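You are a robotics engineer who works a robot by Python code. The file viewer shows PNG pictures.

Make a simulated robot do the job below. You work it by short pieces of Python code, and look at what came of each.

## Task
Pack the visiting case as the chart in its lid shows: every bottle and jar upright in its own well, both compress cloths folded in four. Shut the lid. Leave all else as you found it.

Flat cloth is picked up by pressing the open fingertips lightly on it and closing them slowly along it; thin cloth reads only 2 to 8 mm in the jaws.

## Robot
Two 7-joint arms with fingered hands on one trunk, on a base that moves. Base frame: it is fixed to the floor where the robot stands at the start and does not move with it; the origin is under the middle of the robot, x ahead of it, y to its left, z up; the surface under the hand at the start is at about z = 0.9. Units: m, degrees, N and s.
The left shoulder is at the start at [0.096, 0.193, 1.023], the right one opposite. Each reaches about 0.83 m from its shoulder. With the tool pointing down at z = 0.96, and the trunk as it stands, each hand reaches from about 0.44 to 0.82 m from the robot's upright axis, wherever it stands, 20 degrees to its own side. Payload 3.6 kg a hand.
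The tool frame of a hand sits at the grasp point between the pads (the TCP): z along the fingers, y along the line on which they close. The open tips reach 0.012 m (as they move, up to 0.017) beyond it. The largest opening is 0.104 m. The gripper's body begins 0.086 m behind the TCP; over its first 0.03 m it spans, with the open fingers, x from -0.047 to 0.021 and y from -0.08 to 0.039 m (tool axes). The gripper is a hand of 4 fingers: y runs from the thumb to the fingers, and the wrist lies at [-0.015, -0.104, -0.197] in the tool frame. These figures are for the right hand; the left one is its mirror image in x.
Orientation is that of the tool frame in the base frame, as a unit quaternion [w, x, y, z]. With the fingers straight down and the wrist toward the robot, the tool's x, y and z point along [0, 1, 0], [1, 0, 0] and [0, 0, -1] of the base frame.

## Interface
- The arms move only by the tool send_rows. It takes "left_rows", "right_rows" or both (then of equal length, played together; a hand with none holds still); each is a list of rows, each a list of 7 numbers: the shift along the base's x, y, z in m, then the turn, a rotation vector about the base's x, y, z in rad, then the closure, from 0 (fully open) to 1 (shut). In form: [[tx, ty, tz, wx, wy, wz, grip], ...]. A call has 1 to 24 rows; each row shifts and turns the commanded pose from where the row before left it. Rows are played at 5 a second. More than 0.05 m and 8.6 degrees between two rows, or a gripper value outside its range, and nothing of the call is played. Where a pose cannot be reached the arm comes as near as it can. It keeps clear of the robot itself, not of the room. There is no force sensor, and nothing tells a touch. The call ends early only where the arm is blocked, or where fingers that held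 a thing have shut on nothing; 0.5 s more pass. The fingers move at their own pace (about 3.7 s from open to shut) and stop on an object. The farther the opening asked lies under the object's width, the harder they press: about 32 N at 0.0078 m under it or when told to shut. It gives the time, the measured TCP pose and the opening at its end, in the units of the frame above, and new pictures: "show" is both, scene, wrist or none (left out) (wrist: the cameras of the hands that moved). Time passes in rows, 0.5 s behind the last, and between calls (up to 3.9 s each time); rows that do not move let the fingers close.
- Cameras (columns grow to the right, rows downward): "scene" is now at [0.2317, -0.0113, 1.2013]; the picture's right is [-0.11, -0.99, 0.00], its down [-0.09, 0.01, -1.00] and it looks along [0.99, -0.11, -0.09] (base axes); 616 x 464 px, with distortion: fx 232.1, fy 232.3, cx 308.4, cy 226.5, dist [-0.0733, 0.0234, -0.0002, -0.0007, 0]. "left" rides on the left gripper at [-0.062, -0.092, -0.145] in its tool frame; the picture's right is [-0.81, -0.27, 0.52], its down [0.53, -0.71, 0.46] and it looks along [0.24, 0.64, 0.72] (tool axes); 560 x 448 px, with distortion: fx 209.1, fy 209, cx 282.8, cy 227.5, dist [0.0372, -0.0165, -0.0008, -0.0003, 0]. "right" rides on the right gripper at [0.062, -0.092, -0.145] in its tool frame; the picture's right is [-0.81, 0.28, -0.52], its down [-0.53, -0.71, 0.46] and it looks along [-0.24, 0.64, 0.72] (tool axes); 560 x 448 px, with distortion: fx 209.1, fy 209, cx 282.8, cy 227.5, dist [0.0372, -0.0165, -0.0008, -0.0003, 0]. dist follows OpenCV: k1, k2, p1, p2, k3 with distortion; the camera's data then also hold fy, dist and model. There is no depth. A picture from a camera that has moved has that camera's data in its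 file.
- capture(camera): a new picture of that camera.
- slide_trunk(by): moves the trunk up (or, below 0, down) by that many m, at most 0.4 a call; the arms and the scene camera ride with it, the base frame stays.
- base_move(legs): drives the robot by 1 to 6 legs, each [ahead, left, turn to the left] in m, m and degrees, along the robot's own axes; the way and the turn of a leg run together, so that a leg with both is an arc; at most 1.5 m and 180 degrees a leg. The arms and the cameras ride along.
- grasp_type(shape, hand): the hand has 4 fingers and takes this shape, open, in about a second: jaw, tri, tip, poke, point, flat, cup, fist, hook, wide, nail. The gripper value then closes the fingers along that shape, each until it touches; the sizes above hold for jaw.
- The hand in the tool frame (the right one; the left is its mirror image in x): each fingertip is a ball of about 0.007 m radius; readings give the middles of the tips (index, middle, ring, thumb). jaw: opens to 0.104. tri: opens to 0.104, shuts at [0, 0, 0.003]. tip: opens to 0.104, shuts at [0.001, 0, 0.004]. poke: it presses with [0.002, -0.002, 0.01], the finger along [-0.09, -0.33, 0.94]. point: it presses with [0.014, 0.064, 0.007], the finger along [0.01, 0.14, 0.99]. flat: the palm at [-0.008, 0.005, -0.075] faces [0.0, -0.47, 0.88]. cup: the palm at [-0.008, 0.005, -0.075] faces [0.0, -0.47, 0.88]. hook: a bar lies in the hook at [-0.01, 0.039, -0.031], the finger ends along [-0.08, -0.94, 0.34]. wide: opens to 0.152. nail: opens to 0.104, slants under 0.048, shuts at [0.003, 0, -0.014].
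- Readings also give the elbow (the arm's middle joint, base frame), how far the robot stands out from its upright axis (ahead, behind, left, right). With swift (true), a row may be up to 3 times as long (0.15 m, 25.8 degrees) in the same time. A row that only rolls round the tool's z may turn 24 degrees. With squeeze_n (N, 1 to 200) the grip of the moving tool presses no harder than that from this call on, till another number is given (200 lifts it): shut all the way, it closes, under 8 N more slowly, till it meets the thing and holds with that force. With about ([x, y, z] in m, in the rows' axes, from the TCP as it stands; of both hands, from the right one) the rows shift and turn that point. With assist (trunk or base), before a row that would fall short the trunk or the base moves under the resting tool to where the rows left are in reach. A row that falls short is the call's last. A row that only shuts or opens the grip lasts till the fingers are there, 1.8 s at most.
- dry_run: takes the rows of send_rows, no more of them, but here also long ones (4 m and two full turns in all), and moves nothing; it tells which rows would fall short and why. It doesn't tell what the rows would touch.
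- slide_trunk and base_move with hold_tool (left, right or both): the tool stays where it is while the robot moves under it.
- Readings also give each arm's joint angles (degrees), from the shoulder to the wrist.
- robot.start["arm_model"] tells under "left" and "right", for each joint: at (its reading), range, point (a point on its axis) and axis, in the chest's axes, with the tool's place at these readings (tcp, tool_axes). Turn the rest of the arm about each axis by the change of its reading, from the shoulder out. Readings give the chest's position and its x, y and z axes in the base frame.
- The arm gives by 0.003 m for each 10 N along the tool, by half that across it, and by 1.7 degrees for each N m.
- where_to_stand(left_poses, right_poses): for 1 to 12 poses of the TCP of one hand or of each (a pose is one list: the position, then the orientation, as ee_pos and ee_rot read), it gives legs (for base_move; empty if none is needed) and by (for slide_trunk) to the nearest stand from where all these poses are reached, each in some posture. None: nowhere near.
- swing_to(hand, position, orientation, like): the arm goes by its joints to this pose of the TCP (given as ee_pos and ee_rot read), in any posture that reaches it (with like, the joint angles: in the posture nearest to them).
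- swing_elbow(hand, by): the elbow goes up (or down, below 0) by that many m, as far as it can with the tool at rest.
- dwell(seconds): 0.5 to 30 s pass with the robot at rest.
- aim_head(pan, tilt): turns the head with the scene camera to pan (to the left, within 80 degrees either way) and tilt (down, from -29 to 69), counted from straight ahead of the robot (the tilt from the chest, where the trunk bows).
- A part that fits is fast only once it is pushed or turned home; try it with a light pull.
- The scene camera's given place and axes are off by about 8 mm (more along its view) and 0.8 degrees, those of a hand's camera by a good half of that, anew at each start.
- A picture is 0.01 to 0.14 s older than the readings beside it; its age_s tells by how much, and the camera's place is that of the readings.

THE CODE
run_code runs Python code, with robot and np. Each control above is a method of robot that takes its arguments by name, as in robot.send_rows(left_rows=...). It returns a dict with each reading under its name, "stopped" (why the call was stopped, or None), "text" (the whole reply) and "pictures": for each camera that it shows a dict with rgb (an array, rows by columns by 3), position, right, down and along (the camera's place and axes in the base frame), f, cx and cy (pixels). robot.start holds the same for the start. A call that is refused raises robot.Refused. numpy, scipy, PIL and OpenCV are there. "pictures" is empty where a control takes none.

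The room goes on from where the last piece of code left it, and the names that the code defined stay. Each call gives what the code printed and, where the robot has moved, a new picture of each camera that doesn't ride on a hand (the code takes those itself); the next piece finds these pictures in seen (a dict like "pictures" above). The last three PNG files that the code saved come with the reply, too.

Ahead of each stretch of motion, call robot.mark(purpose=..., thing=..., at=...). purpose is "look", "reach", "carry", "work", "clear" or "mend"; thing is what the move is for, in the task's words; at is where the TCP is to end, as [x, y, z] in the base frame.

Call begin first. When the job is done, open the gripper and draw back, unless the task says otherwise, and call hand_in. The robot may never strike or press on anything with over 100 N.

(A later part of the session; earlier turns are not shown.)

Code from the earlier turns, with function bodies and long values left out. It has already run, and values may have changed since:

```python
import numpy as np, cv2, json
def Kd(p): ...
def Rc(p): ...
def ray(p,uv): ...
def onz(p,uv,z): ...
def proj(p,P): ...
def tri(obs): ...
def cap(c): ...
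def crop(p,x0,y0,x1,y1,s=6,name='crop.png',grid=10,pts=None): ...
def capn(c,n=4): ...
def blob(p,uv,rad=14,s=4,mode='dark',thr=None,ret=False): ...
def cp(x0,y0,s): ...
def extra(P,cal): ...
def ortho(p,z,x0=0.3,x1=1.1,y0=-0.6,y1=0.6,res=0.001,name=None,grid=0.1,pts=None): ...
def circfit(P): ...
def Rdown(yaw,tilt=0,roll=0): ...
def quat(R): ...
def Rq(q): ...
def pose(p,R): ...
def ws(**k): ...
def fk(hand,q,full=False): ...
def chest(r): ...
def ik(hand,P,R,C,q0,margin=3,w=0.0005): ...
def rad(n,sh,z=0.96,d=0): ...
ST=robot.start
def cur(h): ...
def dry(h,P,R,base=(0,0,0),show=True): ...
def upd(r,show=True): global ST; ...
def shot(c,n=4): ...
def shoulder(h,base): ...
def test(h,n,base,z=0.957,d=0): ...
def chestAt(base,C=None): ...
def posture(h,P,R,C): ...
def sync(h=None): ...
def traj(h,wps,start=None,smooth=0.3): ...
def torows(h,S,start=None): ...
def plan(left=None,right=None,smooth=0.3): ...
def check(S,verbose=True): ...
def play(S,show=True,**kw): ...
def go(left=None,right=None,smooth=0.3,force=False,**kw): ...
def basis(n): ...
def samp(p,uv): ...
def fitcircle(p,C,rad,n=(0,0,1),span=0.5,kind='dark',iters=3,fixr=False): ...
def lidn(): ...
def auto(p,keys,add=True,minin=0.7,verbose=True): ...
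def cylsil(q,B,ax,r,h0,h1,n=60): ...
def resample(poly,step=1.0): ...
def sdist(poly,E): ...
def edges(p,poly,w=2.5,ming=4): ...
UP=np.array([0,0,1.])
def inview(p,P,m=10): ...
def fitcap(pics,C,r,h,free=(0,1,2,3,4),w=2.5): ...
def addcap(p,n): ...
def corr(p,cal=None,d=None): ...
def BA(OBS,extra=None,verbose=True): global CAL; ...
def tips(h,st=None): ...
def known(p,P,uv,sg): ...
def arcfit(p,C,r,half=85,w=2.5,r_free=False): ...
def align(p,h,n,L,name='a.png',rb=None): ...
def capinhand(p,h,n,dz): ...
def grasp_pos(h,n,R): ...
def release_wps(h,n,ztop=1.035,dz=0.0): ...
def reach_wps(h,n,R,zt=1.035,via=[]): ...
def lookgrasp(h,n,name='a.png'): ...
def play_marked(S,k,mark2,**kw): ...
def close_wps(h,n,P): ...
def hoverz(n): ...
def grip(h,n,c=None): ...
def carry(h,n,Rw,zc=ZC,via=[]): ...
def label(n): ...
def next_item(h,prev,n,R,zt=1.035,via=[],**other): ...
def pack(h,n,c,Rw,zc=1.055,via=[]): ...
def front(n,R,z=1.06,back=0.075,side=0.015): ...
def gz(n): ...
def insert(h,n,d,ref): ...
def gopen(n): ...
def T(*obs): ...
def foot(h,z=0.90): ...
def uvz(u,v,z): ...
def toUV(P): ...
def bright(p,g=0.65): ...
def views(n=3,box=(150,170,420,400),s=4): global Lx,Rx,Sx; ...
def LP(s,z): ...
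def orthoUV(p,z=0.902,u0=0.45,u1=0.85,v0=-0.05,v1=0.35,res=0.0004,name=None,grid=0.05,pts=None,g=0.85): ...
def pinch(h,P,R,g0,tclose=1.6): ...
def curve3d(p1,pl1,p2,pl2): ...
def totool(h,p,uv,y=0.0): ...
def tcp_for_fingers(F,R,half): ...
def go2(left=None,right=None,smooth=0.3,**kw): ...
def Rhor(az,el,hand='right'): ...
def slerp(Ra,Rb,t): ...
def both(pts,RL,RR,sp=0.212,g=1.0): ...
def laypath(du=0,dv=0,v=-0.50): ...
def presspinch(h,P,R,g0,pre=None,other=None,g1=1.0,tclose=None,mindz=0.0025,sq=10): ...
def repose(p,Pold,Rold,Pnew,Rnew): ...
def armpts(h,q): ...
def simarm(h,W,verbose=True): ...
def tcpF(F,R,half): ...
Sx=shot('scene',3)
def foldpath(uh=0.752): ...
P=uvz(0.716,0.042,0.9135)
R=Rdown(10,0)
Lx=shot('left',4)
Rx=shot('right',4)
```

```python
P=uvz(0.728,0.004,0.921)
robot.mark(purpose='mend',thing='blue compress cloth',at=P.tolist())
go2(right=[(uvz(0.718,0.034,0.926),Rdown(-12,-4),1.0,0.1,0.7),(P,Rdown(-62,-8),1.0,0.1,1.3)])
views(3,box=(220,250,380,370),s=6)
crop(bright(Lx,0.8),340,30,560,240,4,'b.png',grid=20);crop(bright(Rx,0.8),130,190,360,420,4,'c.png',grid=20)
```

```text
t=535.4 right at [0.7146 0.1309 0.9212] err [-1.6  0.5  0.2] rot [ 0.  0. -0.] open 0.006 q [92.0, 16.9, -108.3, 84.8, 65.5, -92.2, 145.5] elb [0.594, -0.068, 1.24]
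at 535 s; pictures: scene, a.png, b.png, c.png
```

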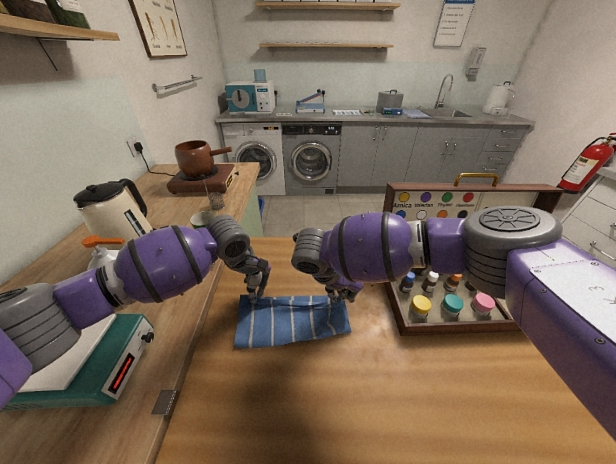

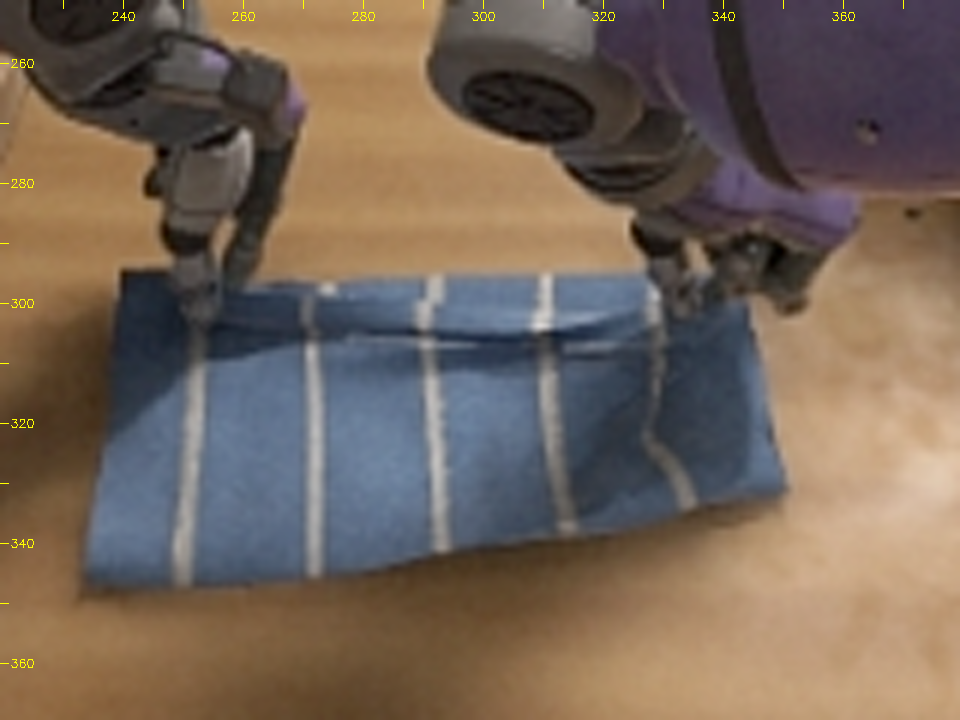

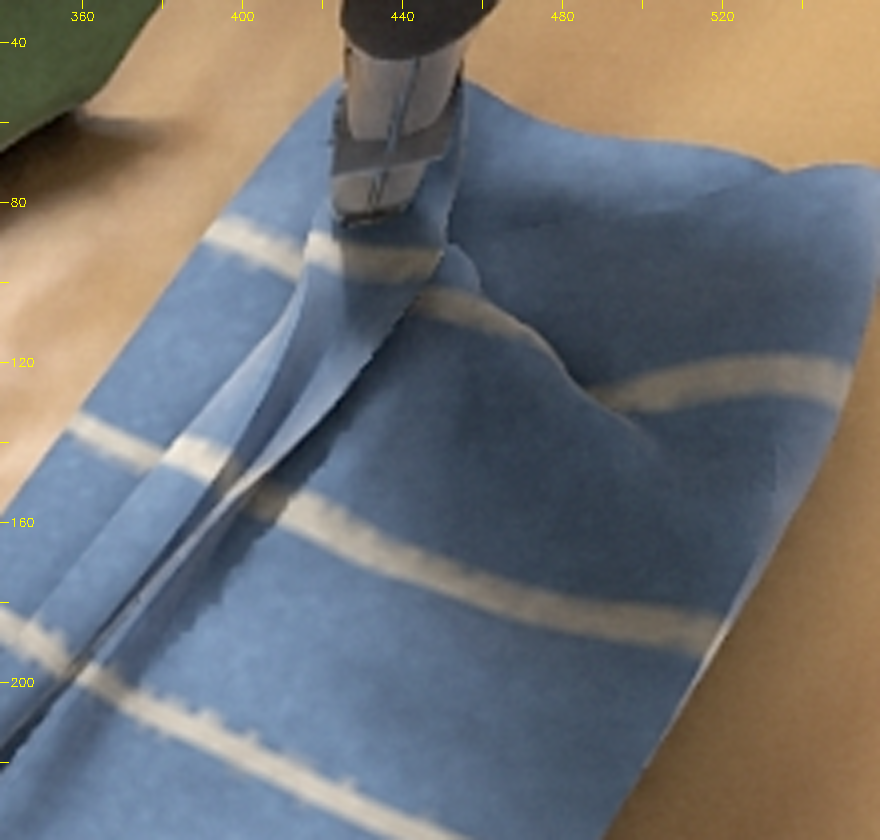

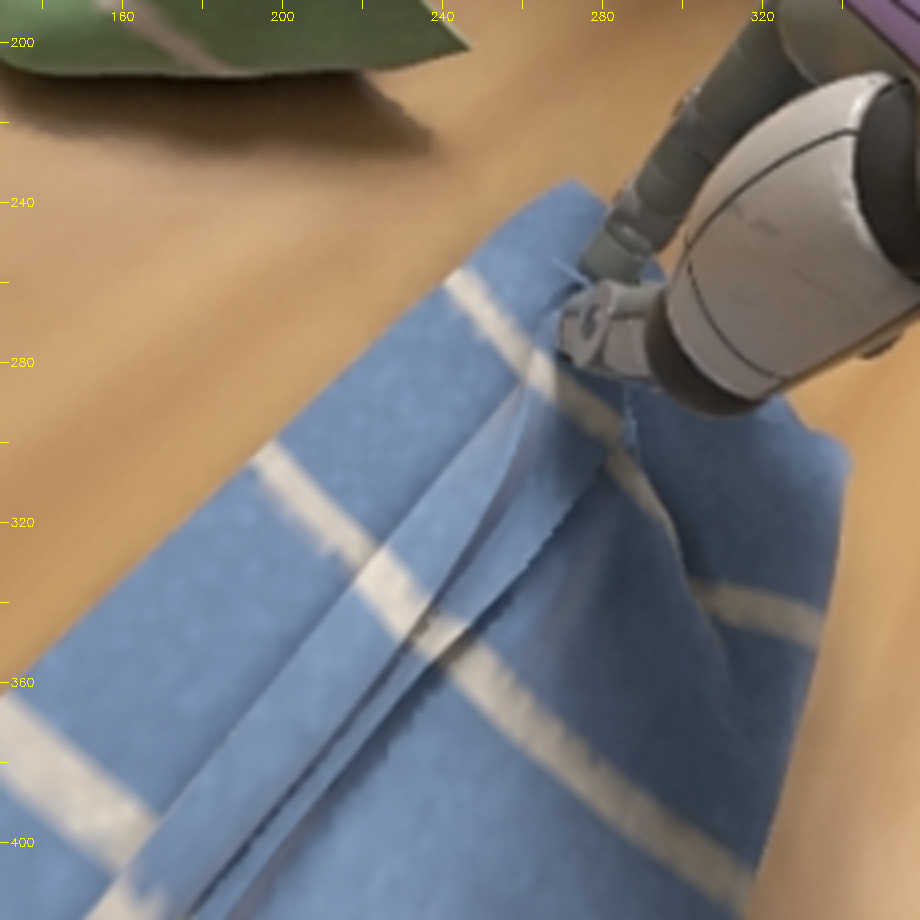

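```python
orthoUV(Sx,0.903,0.55,0.82,-0.08,0.30,0.0004,'a.png');orthoUV(Lx,0.903,0.55,0.82,-0.08,0.30,0.0004,'b.png');orthoUV(Rx,0.903,0.55,0.82,-0.08,0.30,0.0004,'c.png')
```

```text
at 535 s; pictures: a.png, b.png, c.png
```

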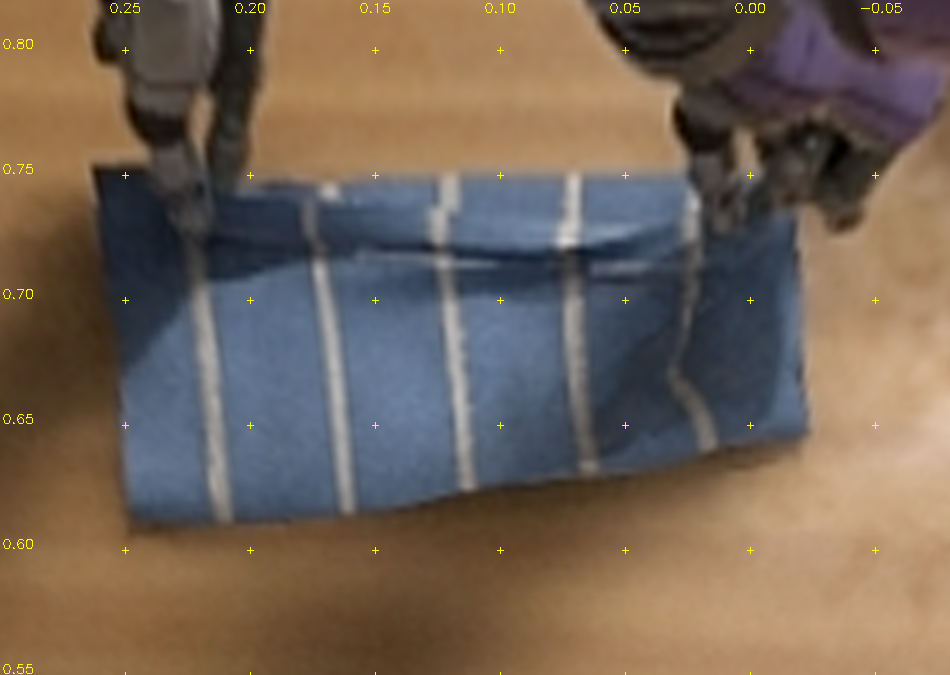

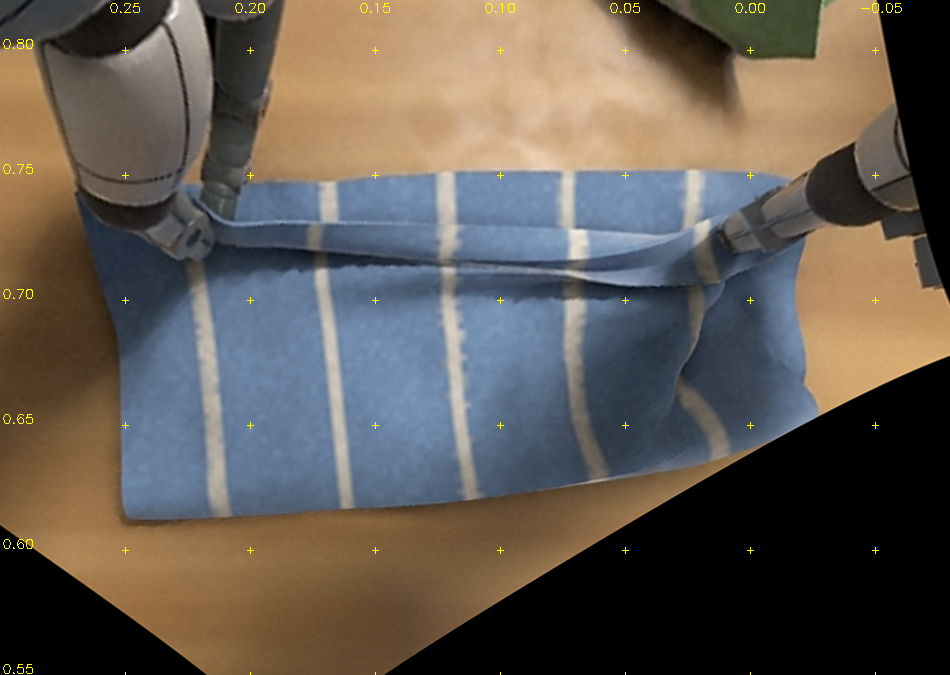

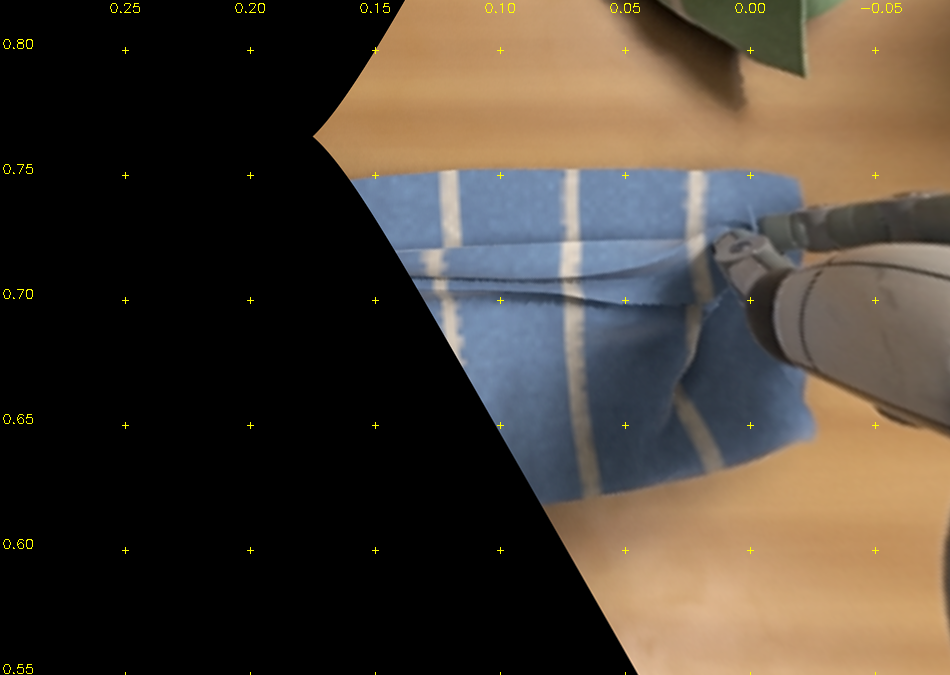

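```python
WL=[(uvz(0.70,0.214,0.975),Rdown(-18,-18),1.0,1.0,0.7),(uvz(0.655,0.214,1.02),Rdown(-22,-14),1.0,1.0,0.6),(uvz(0.595,0.214,1.04),Rdown(-26,-12),1.0,1.0,0.7)]
WR=[(uvz(0.705,0.003,0.985),Rdown(-58,-10),1.0,1.0,0.7),(uvz(0.66,0.003,1.03),Rdown(-54,-12),1.0,1.0,0.6),(uvz(0.598,0.003,1.05),Rdown(-48,-14),1.0,1.0,0.7)]
robot.mark(purpose='mend',thing='blue compress cloth',at=WR[-1][0].tolist())
go2(left=WL,right=WR)
views(3,box=(190,220,400,400),s=5)
crop(bright(Lx,0.8),180,60,500,380,3,'b.png',grid=20);crop(bright(Rx,0.8),60,140,360,448,3,'c.png',grid=20)
```

```text
t=538.3 left at [0.5495 0.3129 1.0386] err [ 0.7 -1.2 -1.4] rot [ 0.3  0.3 -0.4] open 0.0066 q [72.1, 56.6, -67.3, 134.3, 62.4, -79.6, 37.3] elb [0.35, 0.595, 1.213]
t=538.3 right at [0.5876 0.1076 1.0499] err [-0.8  0.8 -0.1] rot [-0.2 -0.1  0. ] open 0.006 q [105.5, 31.4, -101.0, 126.8, 77.3, -101.5, 152.9] elb [0.586, -0.144, 1.314]
at 538 s; pictures: scene, a.png, b.png, c.png
```

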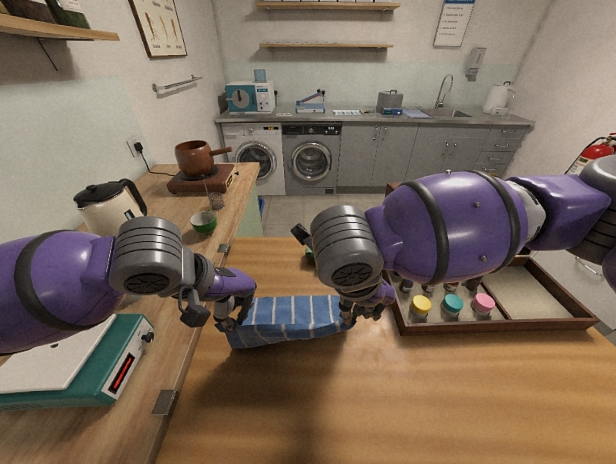

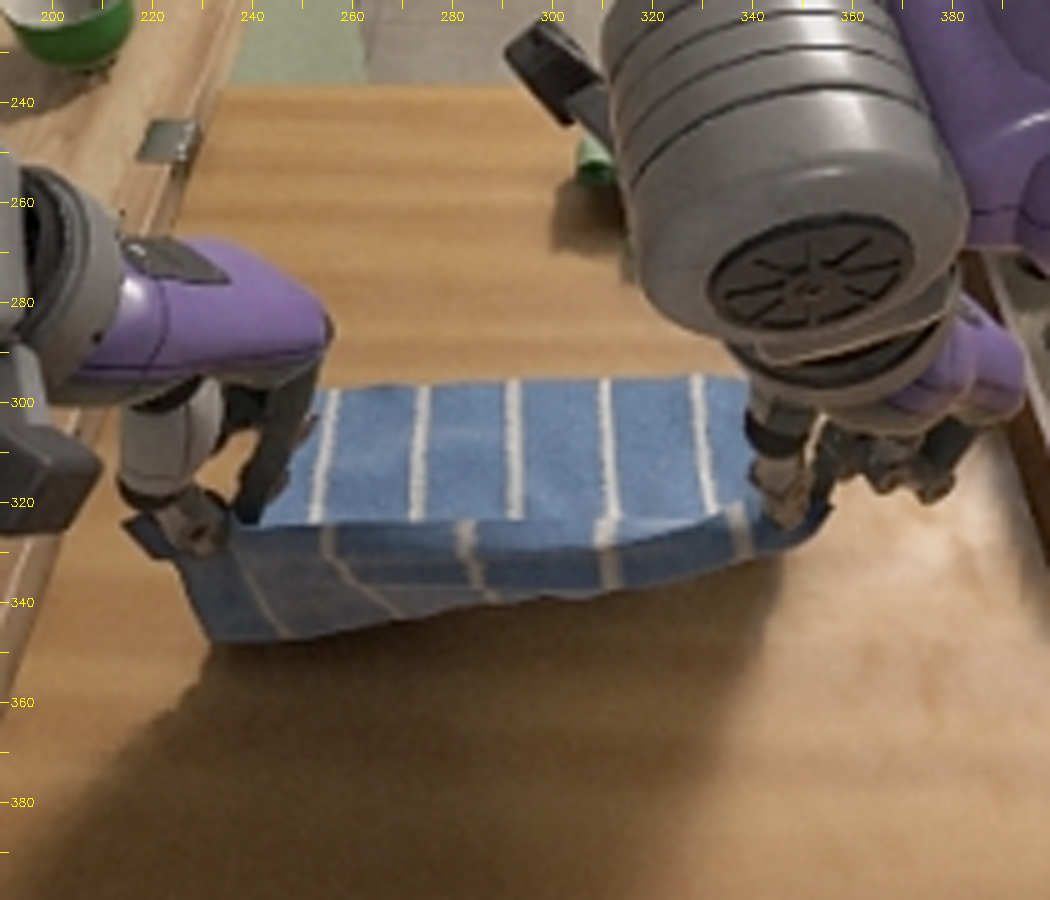

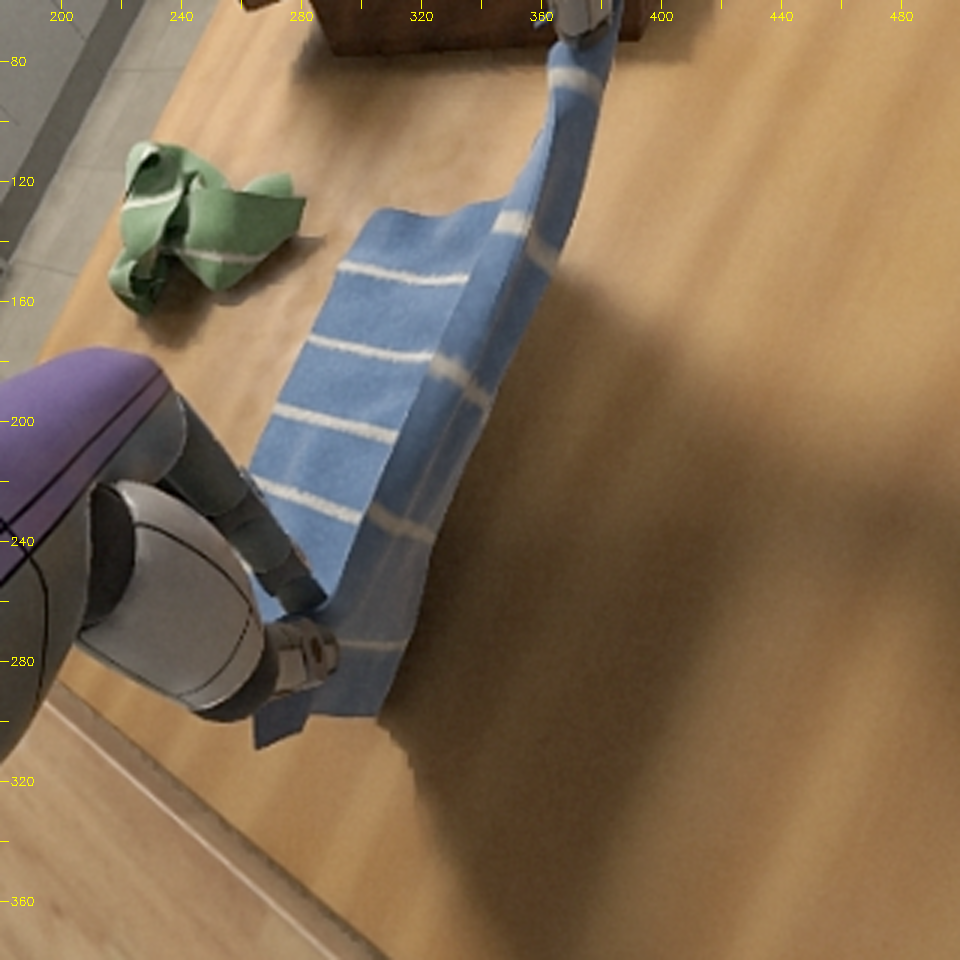

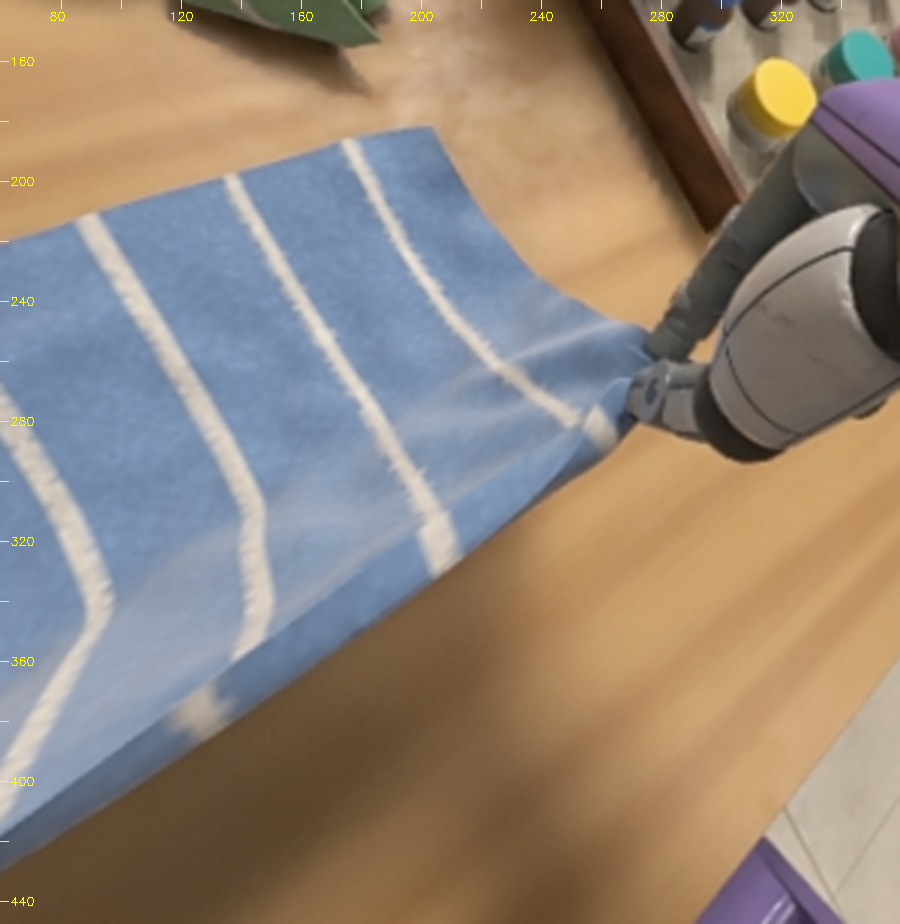

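```python
WL=[(uvz(0.582,0.214,1.012),Rdown(-26,-12),1.0,1.0,0.6),(uvz(0.615,0.214,0.995),Rdown(-24,-16),1.0,1.0,0.5),(uvz(0.672,0.214,0.972),Rdown(-18,-20),1.0,1.0,0.6),(uvz(0.729,0.213,0.925),Rdown(-12,-22),1.0,1.0,0.9)]
WR=[(uvz(0.578,0.002,1.008),Rdown(-46,-14),1.0,1.0,0.6),(uvz(0.612,0.002,0.992),Rdown(-50,-14),1.0,1.0,0.5),(uvz(0.674,0.001,0.97),Rdown(-58,-12),1.0,1.0,0.6),(uvz(0.737,0.0,0.921),Rdown(-66,-10),1.0,1.0,0.9)]
robot.mark(purpose='work',thing='blue compress cloth',at=WR[-1][0].tolist())
go2(left=WL,right=WR)
views(3,box=(220,250,380,370),s=6)
orthoUV(Sx,0.903,0.55,0.82,-0.08,0.30,0.0004,'a.png');orthoUV(Lx,0.903,0.55,0.82,-0.08,0.30,0.0004,'b.png');crop(bright(Rx,0.8),130,190,360,420,4,'c.png',grid=20)
```

```text
t=541.7 left at [0.6822 0.3349 0.924 ] err [ 1.3 -1.5 -1. ] rot [-0.1 -0.  -0.4] open 0.0066 q [70.9, 35.4, -73.0, 88.8, 58.7, -74.7, 28.8] elb [0.426, 0.52, 1.168]
t=541.7 right at [0.7248 0.129  0.9214] err [-1.   1.   0.4] rot [-0.4  0.  -0.1] open 0.0059 q [91.9, 16.9, -107.2, 81.2, 67.8, -91.5, 145.6] elb [0.594, -0.067, 1.239]
at 542 s; pictures: scene, a.png, b.png, c.png
```

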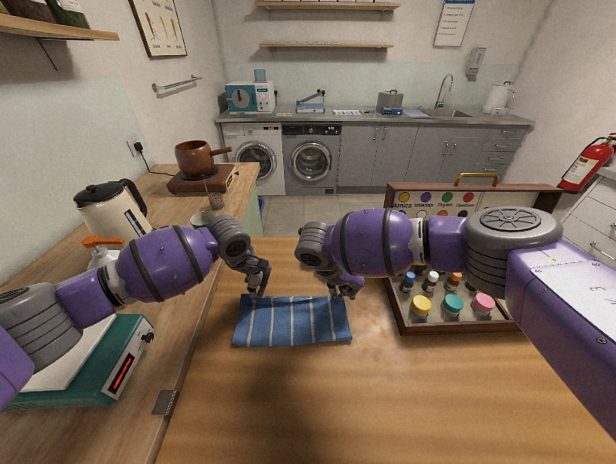

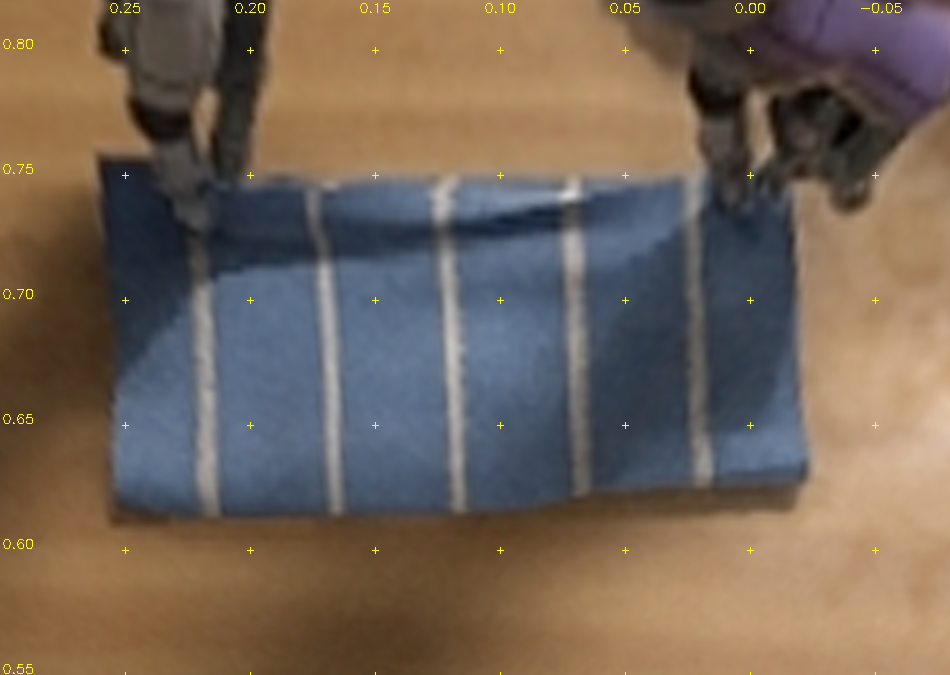

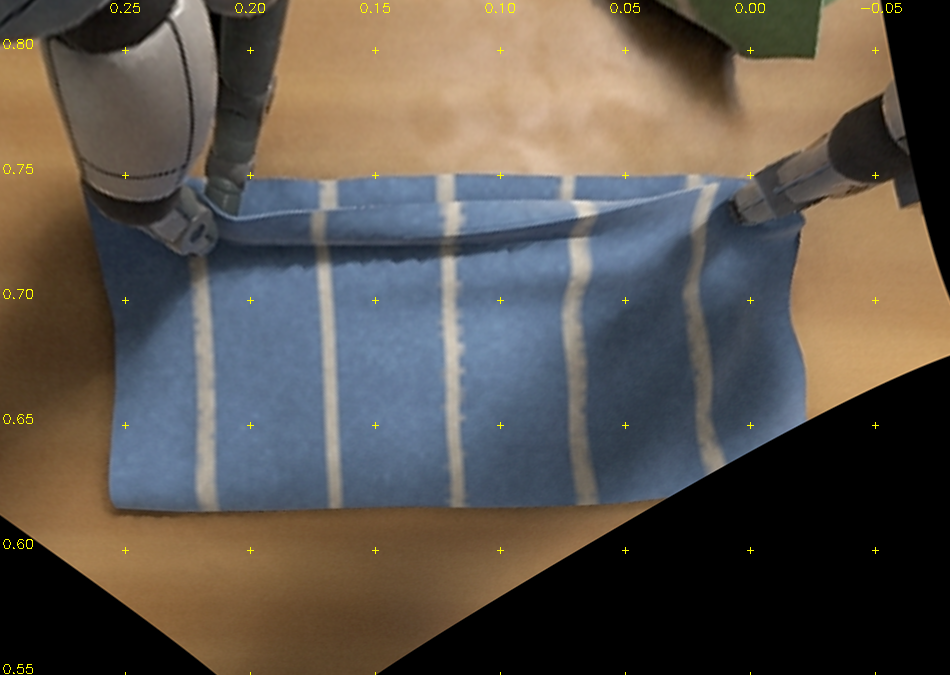

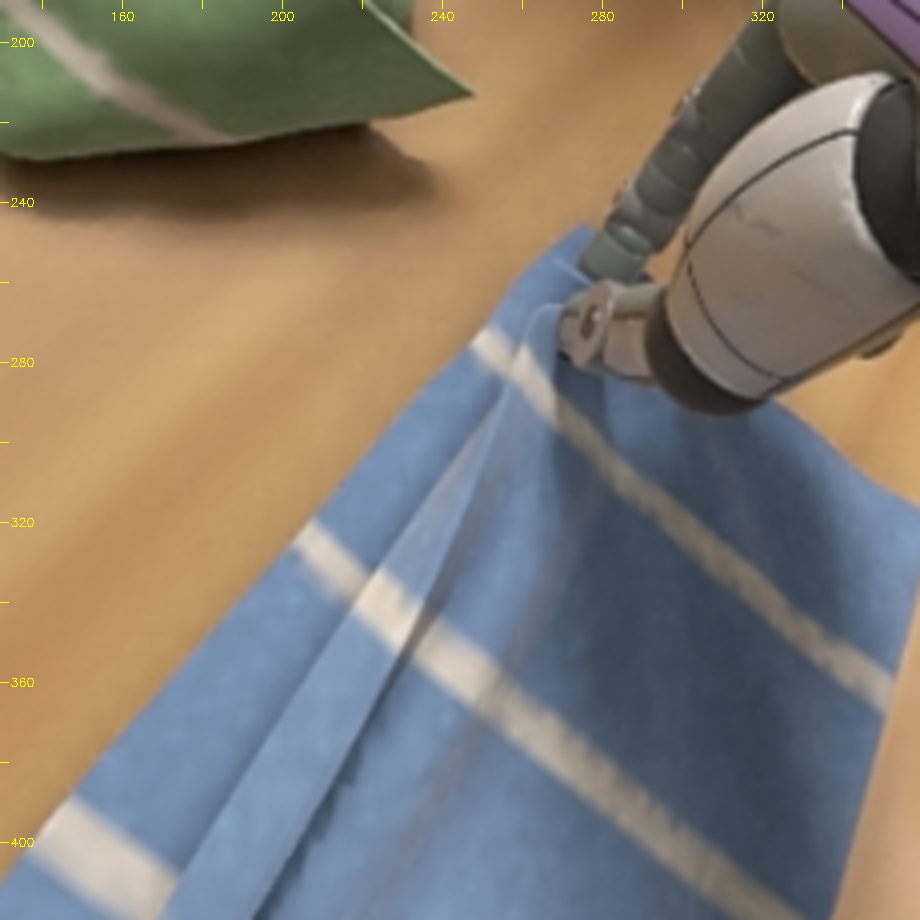

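```python
robot.mark(purpose='clear',thing='blue compress cloth',at=uvz(0.75,-0.005,0.96).tolist())
WL=[(uvz(0.735,0.213,0.925),Rdown(-12,-22),0.70,1.0,1.2),(uvz(0.768,0.215,0.934),Rdown(-12,-20),0.68,0.05),(uvz(0.775,0.225,0.985),Rdown(-15,-5),0.68,0.10)]
WR=[(uvz(0.738,-0.003,0.921),Rdown(-66,-10),0.76,1.0,1.2),(uvz(0.748,-0.014,0.935),Rdown(-64,-10),0.72,0.035),(uvz(0.745,-0.01,0.985),Rdown(-50,-6),0.66,0.10)]
go2(left=WL,right=WR)
views(3,box=(220,250,380,370),s=6)
orthoUV(Sx,0.903,0.55,0.82,-0.08,0.30,0.0004,'a.png');orthoUV(Lx,0.903,0.55,0.82,-0.08,0.30,0.0004,'b.png');crop(bright(Rx,0.8),100,190,360,448,3,'c.png',grid=20)
```

```text
t=545.2 left at [0.7252 0.3552 0.9845] err [ 1.  -1.  -0.5] rot [ 0.   0.2 -0. ] open 0.033 q [71.1, 42.6, -67.0, 96.1, 55.2, -64.6, 25.9] elb [0.403, 0.55, 1.182]
t=545.2 right at [0.7344 0.1193 0.9854] err [-1.  -0.2  0.4] rot [-0.1  0.1  0.2] open 0.0348 q [100.5, 21.5, -108.2, 92.1, 65.6, -92.8, 133.9] elb [0.597, -0.091, 1.284]
at 545 s; pictures: scene, a.png, b.png, c.png
```

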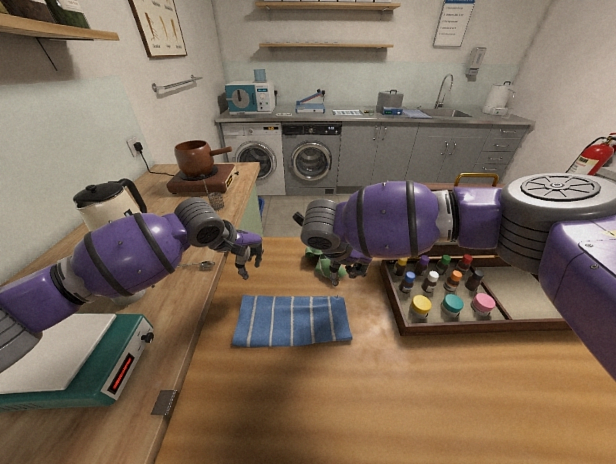

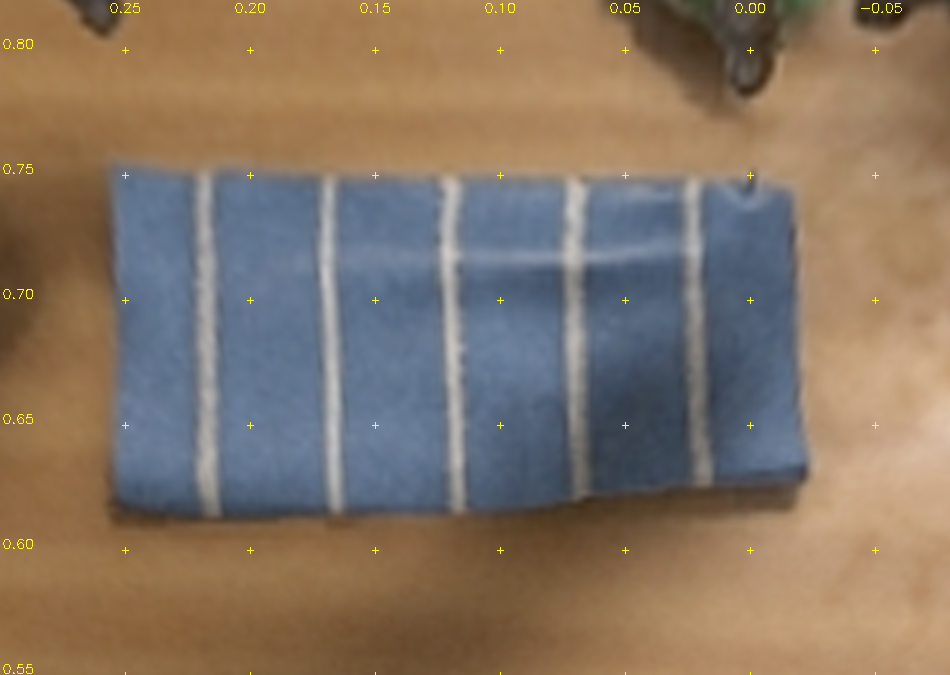

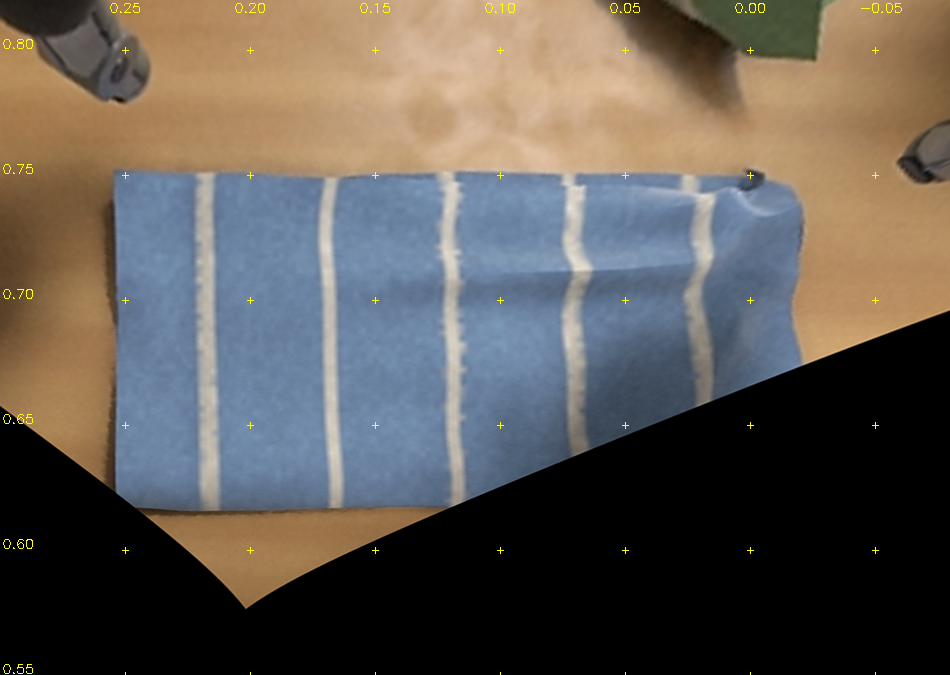

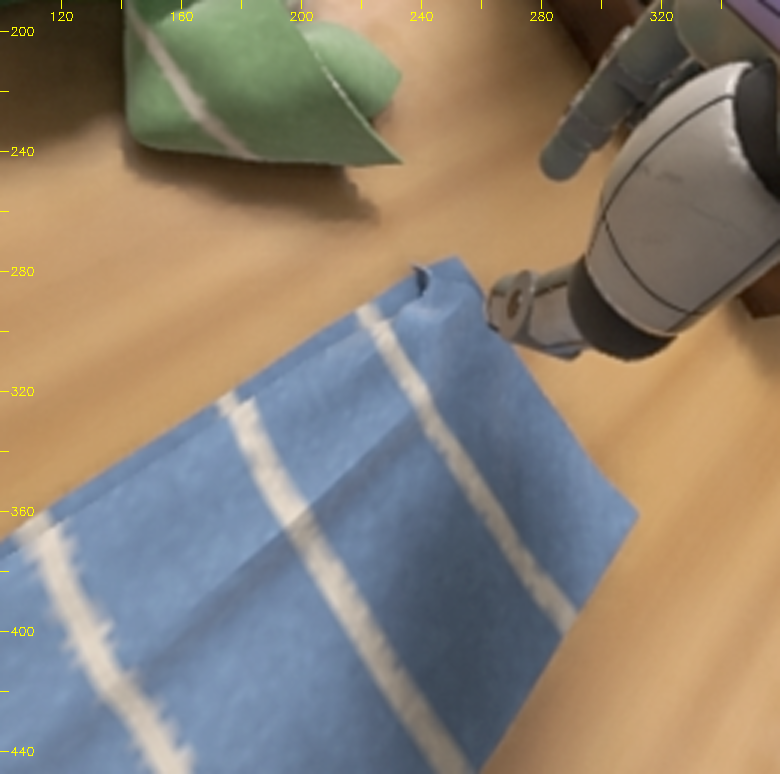

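```python
P=uvz(0.683,0.118,0.9085);R=Rdown(100,0.2)
robot.mark(purpose='reach',thing='blue compress cloth',at=P.tolist())
pre=[(uvz(0.715,0.03,0.995),Rdown(25,0),0.58,0.2,1.2),(uvz(0.686,0.10,0.965),Rdown(92,0),0.52,0.2,1.2)]
other=[(uvz(0.73,0.30,1.05),Rdown(-45,20),0.68,0.14)]
W=pre+[(P+UP*0.022,R,0.52,0.10),(P,R,0.52,0.035),(None,None,0.52,0.1,0.2)]
simarm('left',other)
go2(right=W,left=other)
print('press',cur('right')[0][2]-P[2],toUV(tips('right')[[0,3]]).round(4).tolist())
views(3,box=(220,250,380,370),s=6)
```

```text
0 [ 70.  45. -66.  98.  56. -62.  24.] 0.0 elb [0.393 0.558 1.184] fore [0.483 0.523 1.18 ] wrist [0.637 0.403 1.192]
2 [ 67.  56. -63. 104.  68. -50.   8.] 0.0 elb [0.346 0.592 1.197] fore [0.438 0.564 1.191] wrist [0.602 0.457 1.198]
4 [ 63.  65. -59. 105.  91. -40. -21.] 0.0 elb [0.301 0.614 1.213] fore [0.396 0.6   1.203] wrist [0.573 0.516 1.2  ]
6 [ 58.  69. -55. 103. 110. -39. -43.] 0.0 elb [0.28  0.62  1.218] fore [0.376 0.616 1.207] wrist [0.56 0.55 1.2 ]
t=551.1 left at [0.6675 0.4209 1.0491] err [ 0.7 -1.3 -0.9] rot [ 0.5 -0.  -0.1] open 0.0331 q [58.9, 68.4, -55.0, 102.7, 108.9, -39.1, -42.3] elb [0.282, 0.62, 1.217]
t=551.1 right at [0.6513 0.235  0.9124] err [-0.8  0.2  3.9] rot [ 0.1 -0.2  0.1] open 0.0496 q [92.5, 23.9, -112.5, 85.9, 111.3, -32.1, -44.9] elb [0.591, -0.106, 1.24]
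press 0.0039000000000000146 [[0.6825, 0.1503, 0.9091], [0.6823, 0.0858, 0.9097]]
at 551 s; pictures: scene, a.png, b.png, c.png
```

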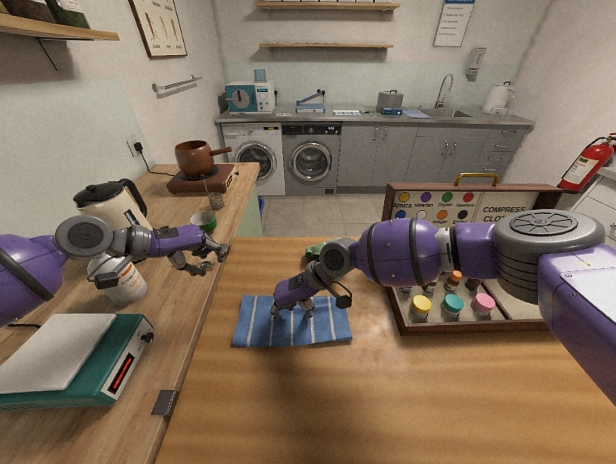

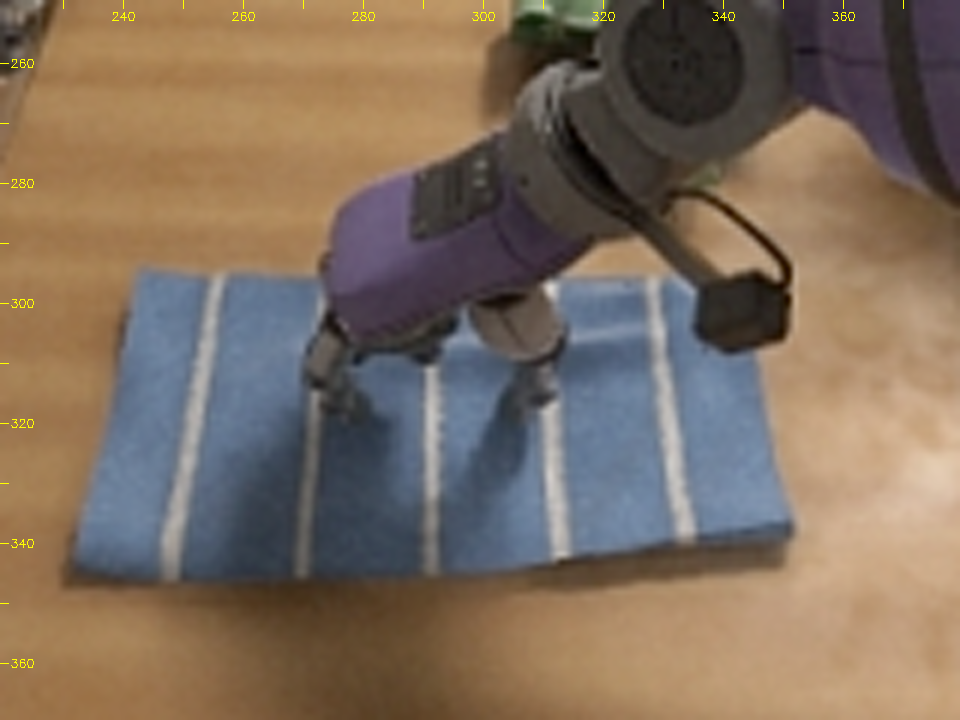

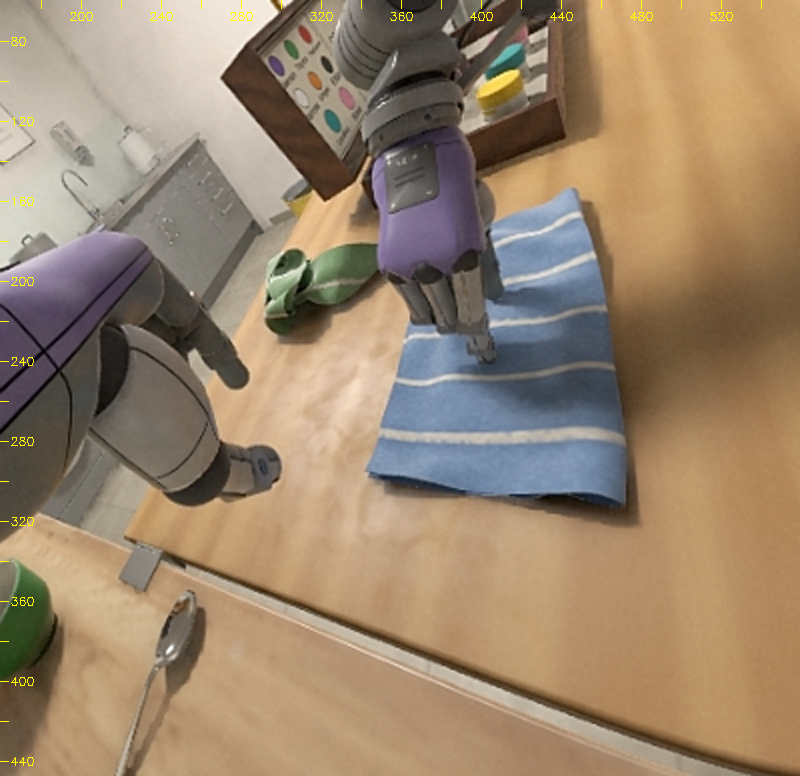

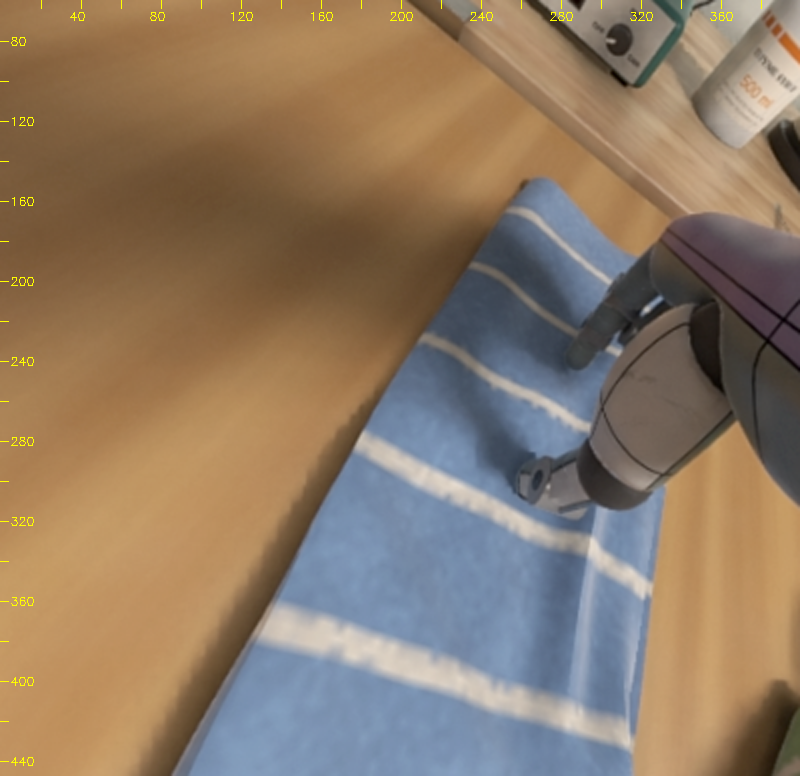

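```python
robot.mark(purpose='work',thing='blue compress cloth',at=P.tolist())
go2(right=[(None,None,0.74,0.1,1.1)],squeeze_n=10)
print('press',cur('right')[0][2]-P[2],toUV(tips('right')[[0,3]]).round(4).tolist())
views(3,box=(220,250,380,370),s=6)
orthoUV(Sx,0.903,0.55,0.82,-0.08,0.30,0.0004,'a.png');crop(bright(Lx,0.8),330,140,500,330,5,'b.png',grid=20)
```

```text
t=553.8 right at [0.6517 0.2348 0.9111] err [-0.4 -0.   2.6] rot [ 0.2 -0.2  0.1] open 0.0172 q [92.3, 24.0, -112.5, 85.8, 111.3, -32.0, -45.2] elb [0.59, -0.107, 1.239]
press 0.0026000000000000467 [[0.6807, 0.1284, 0.9091], [0.6815, 0.1083, 0.9099]]
at 554 s; pictures: scene, c.png, a.png, b.png
```

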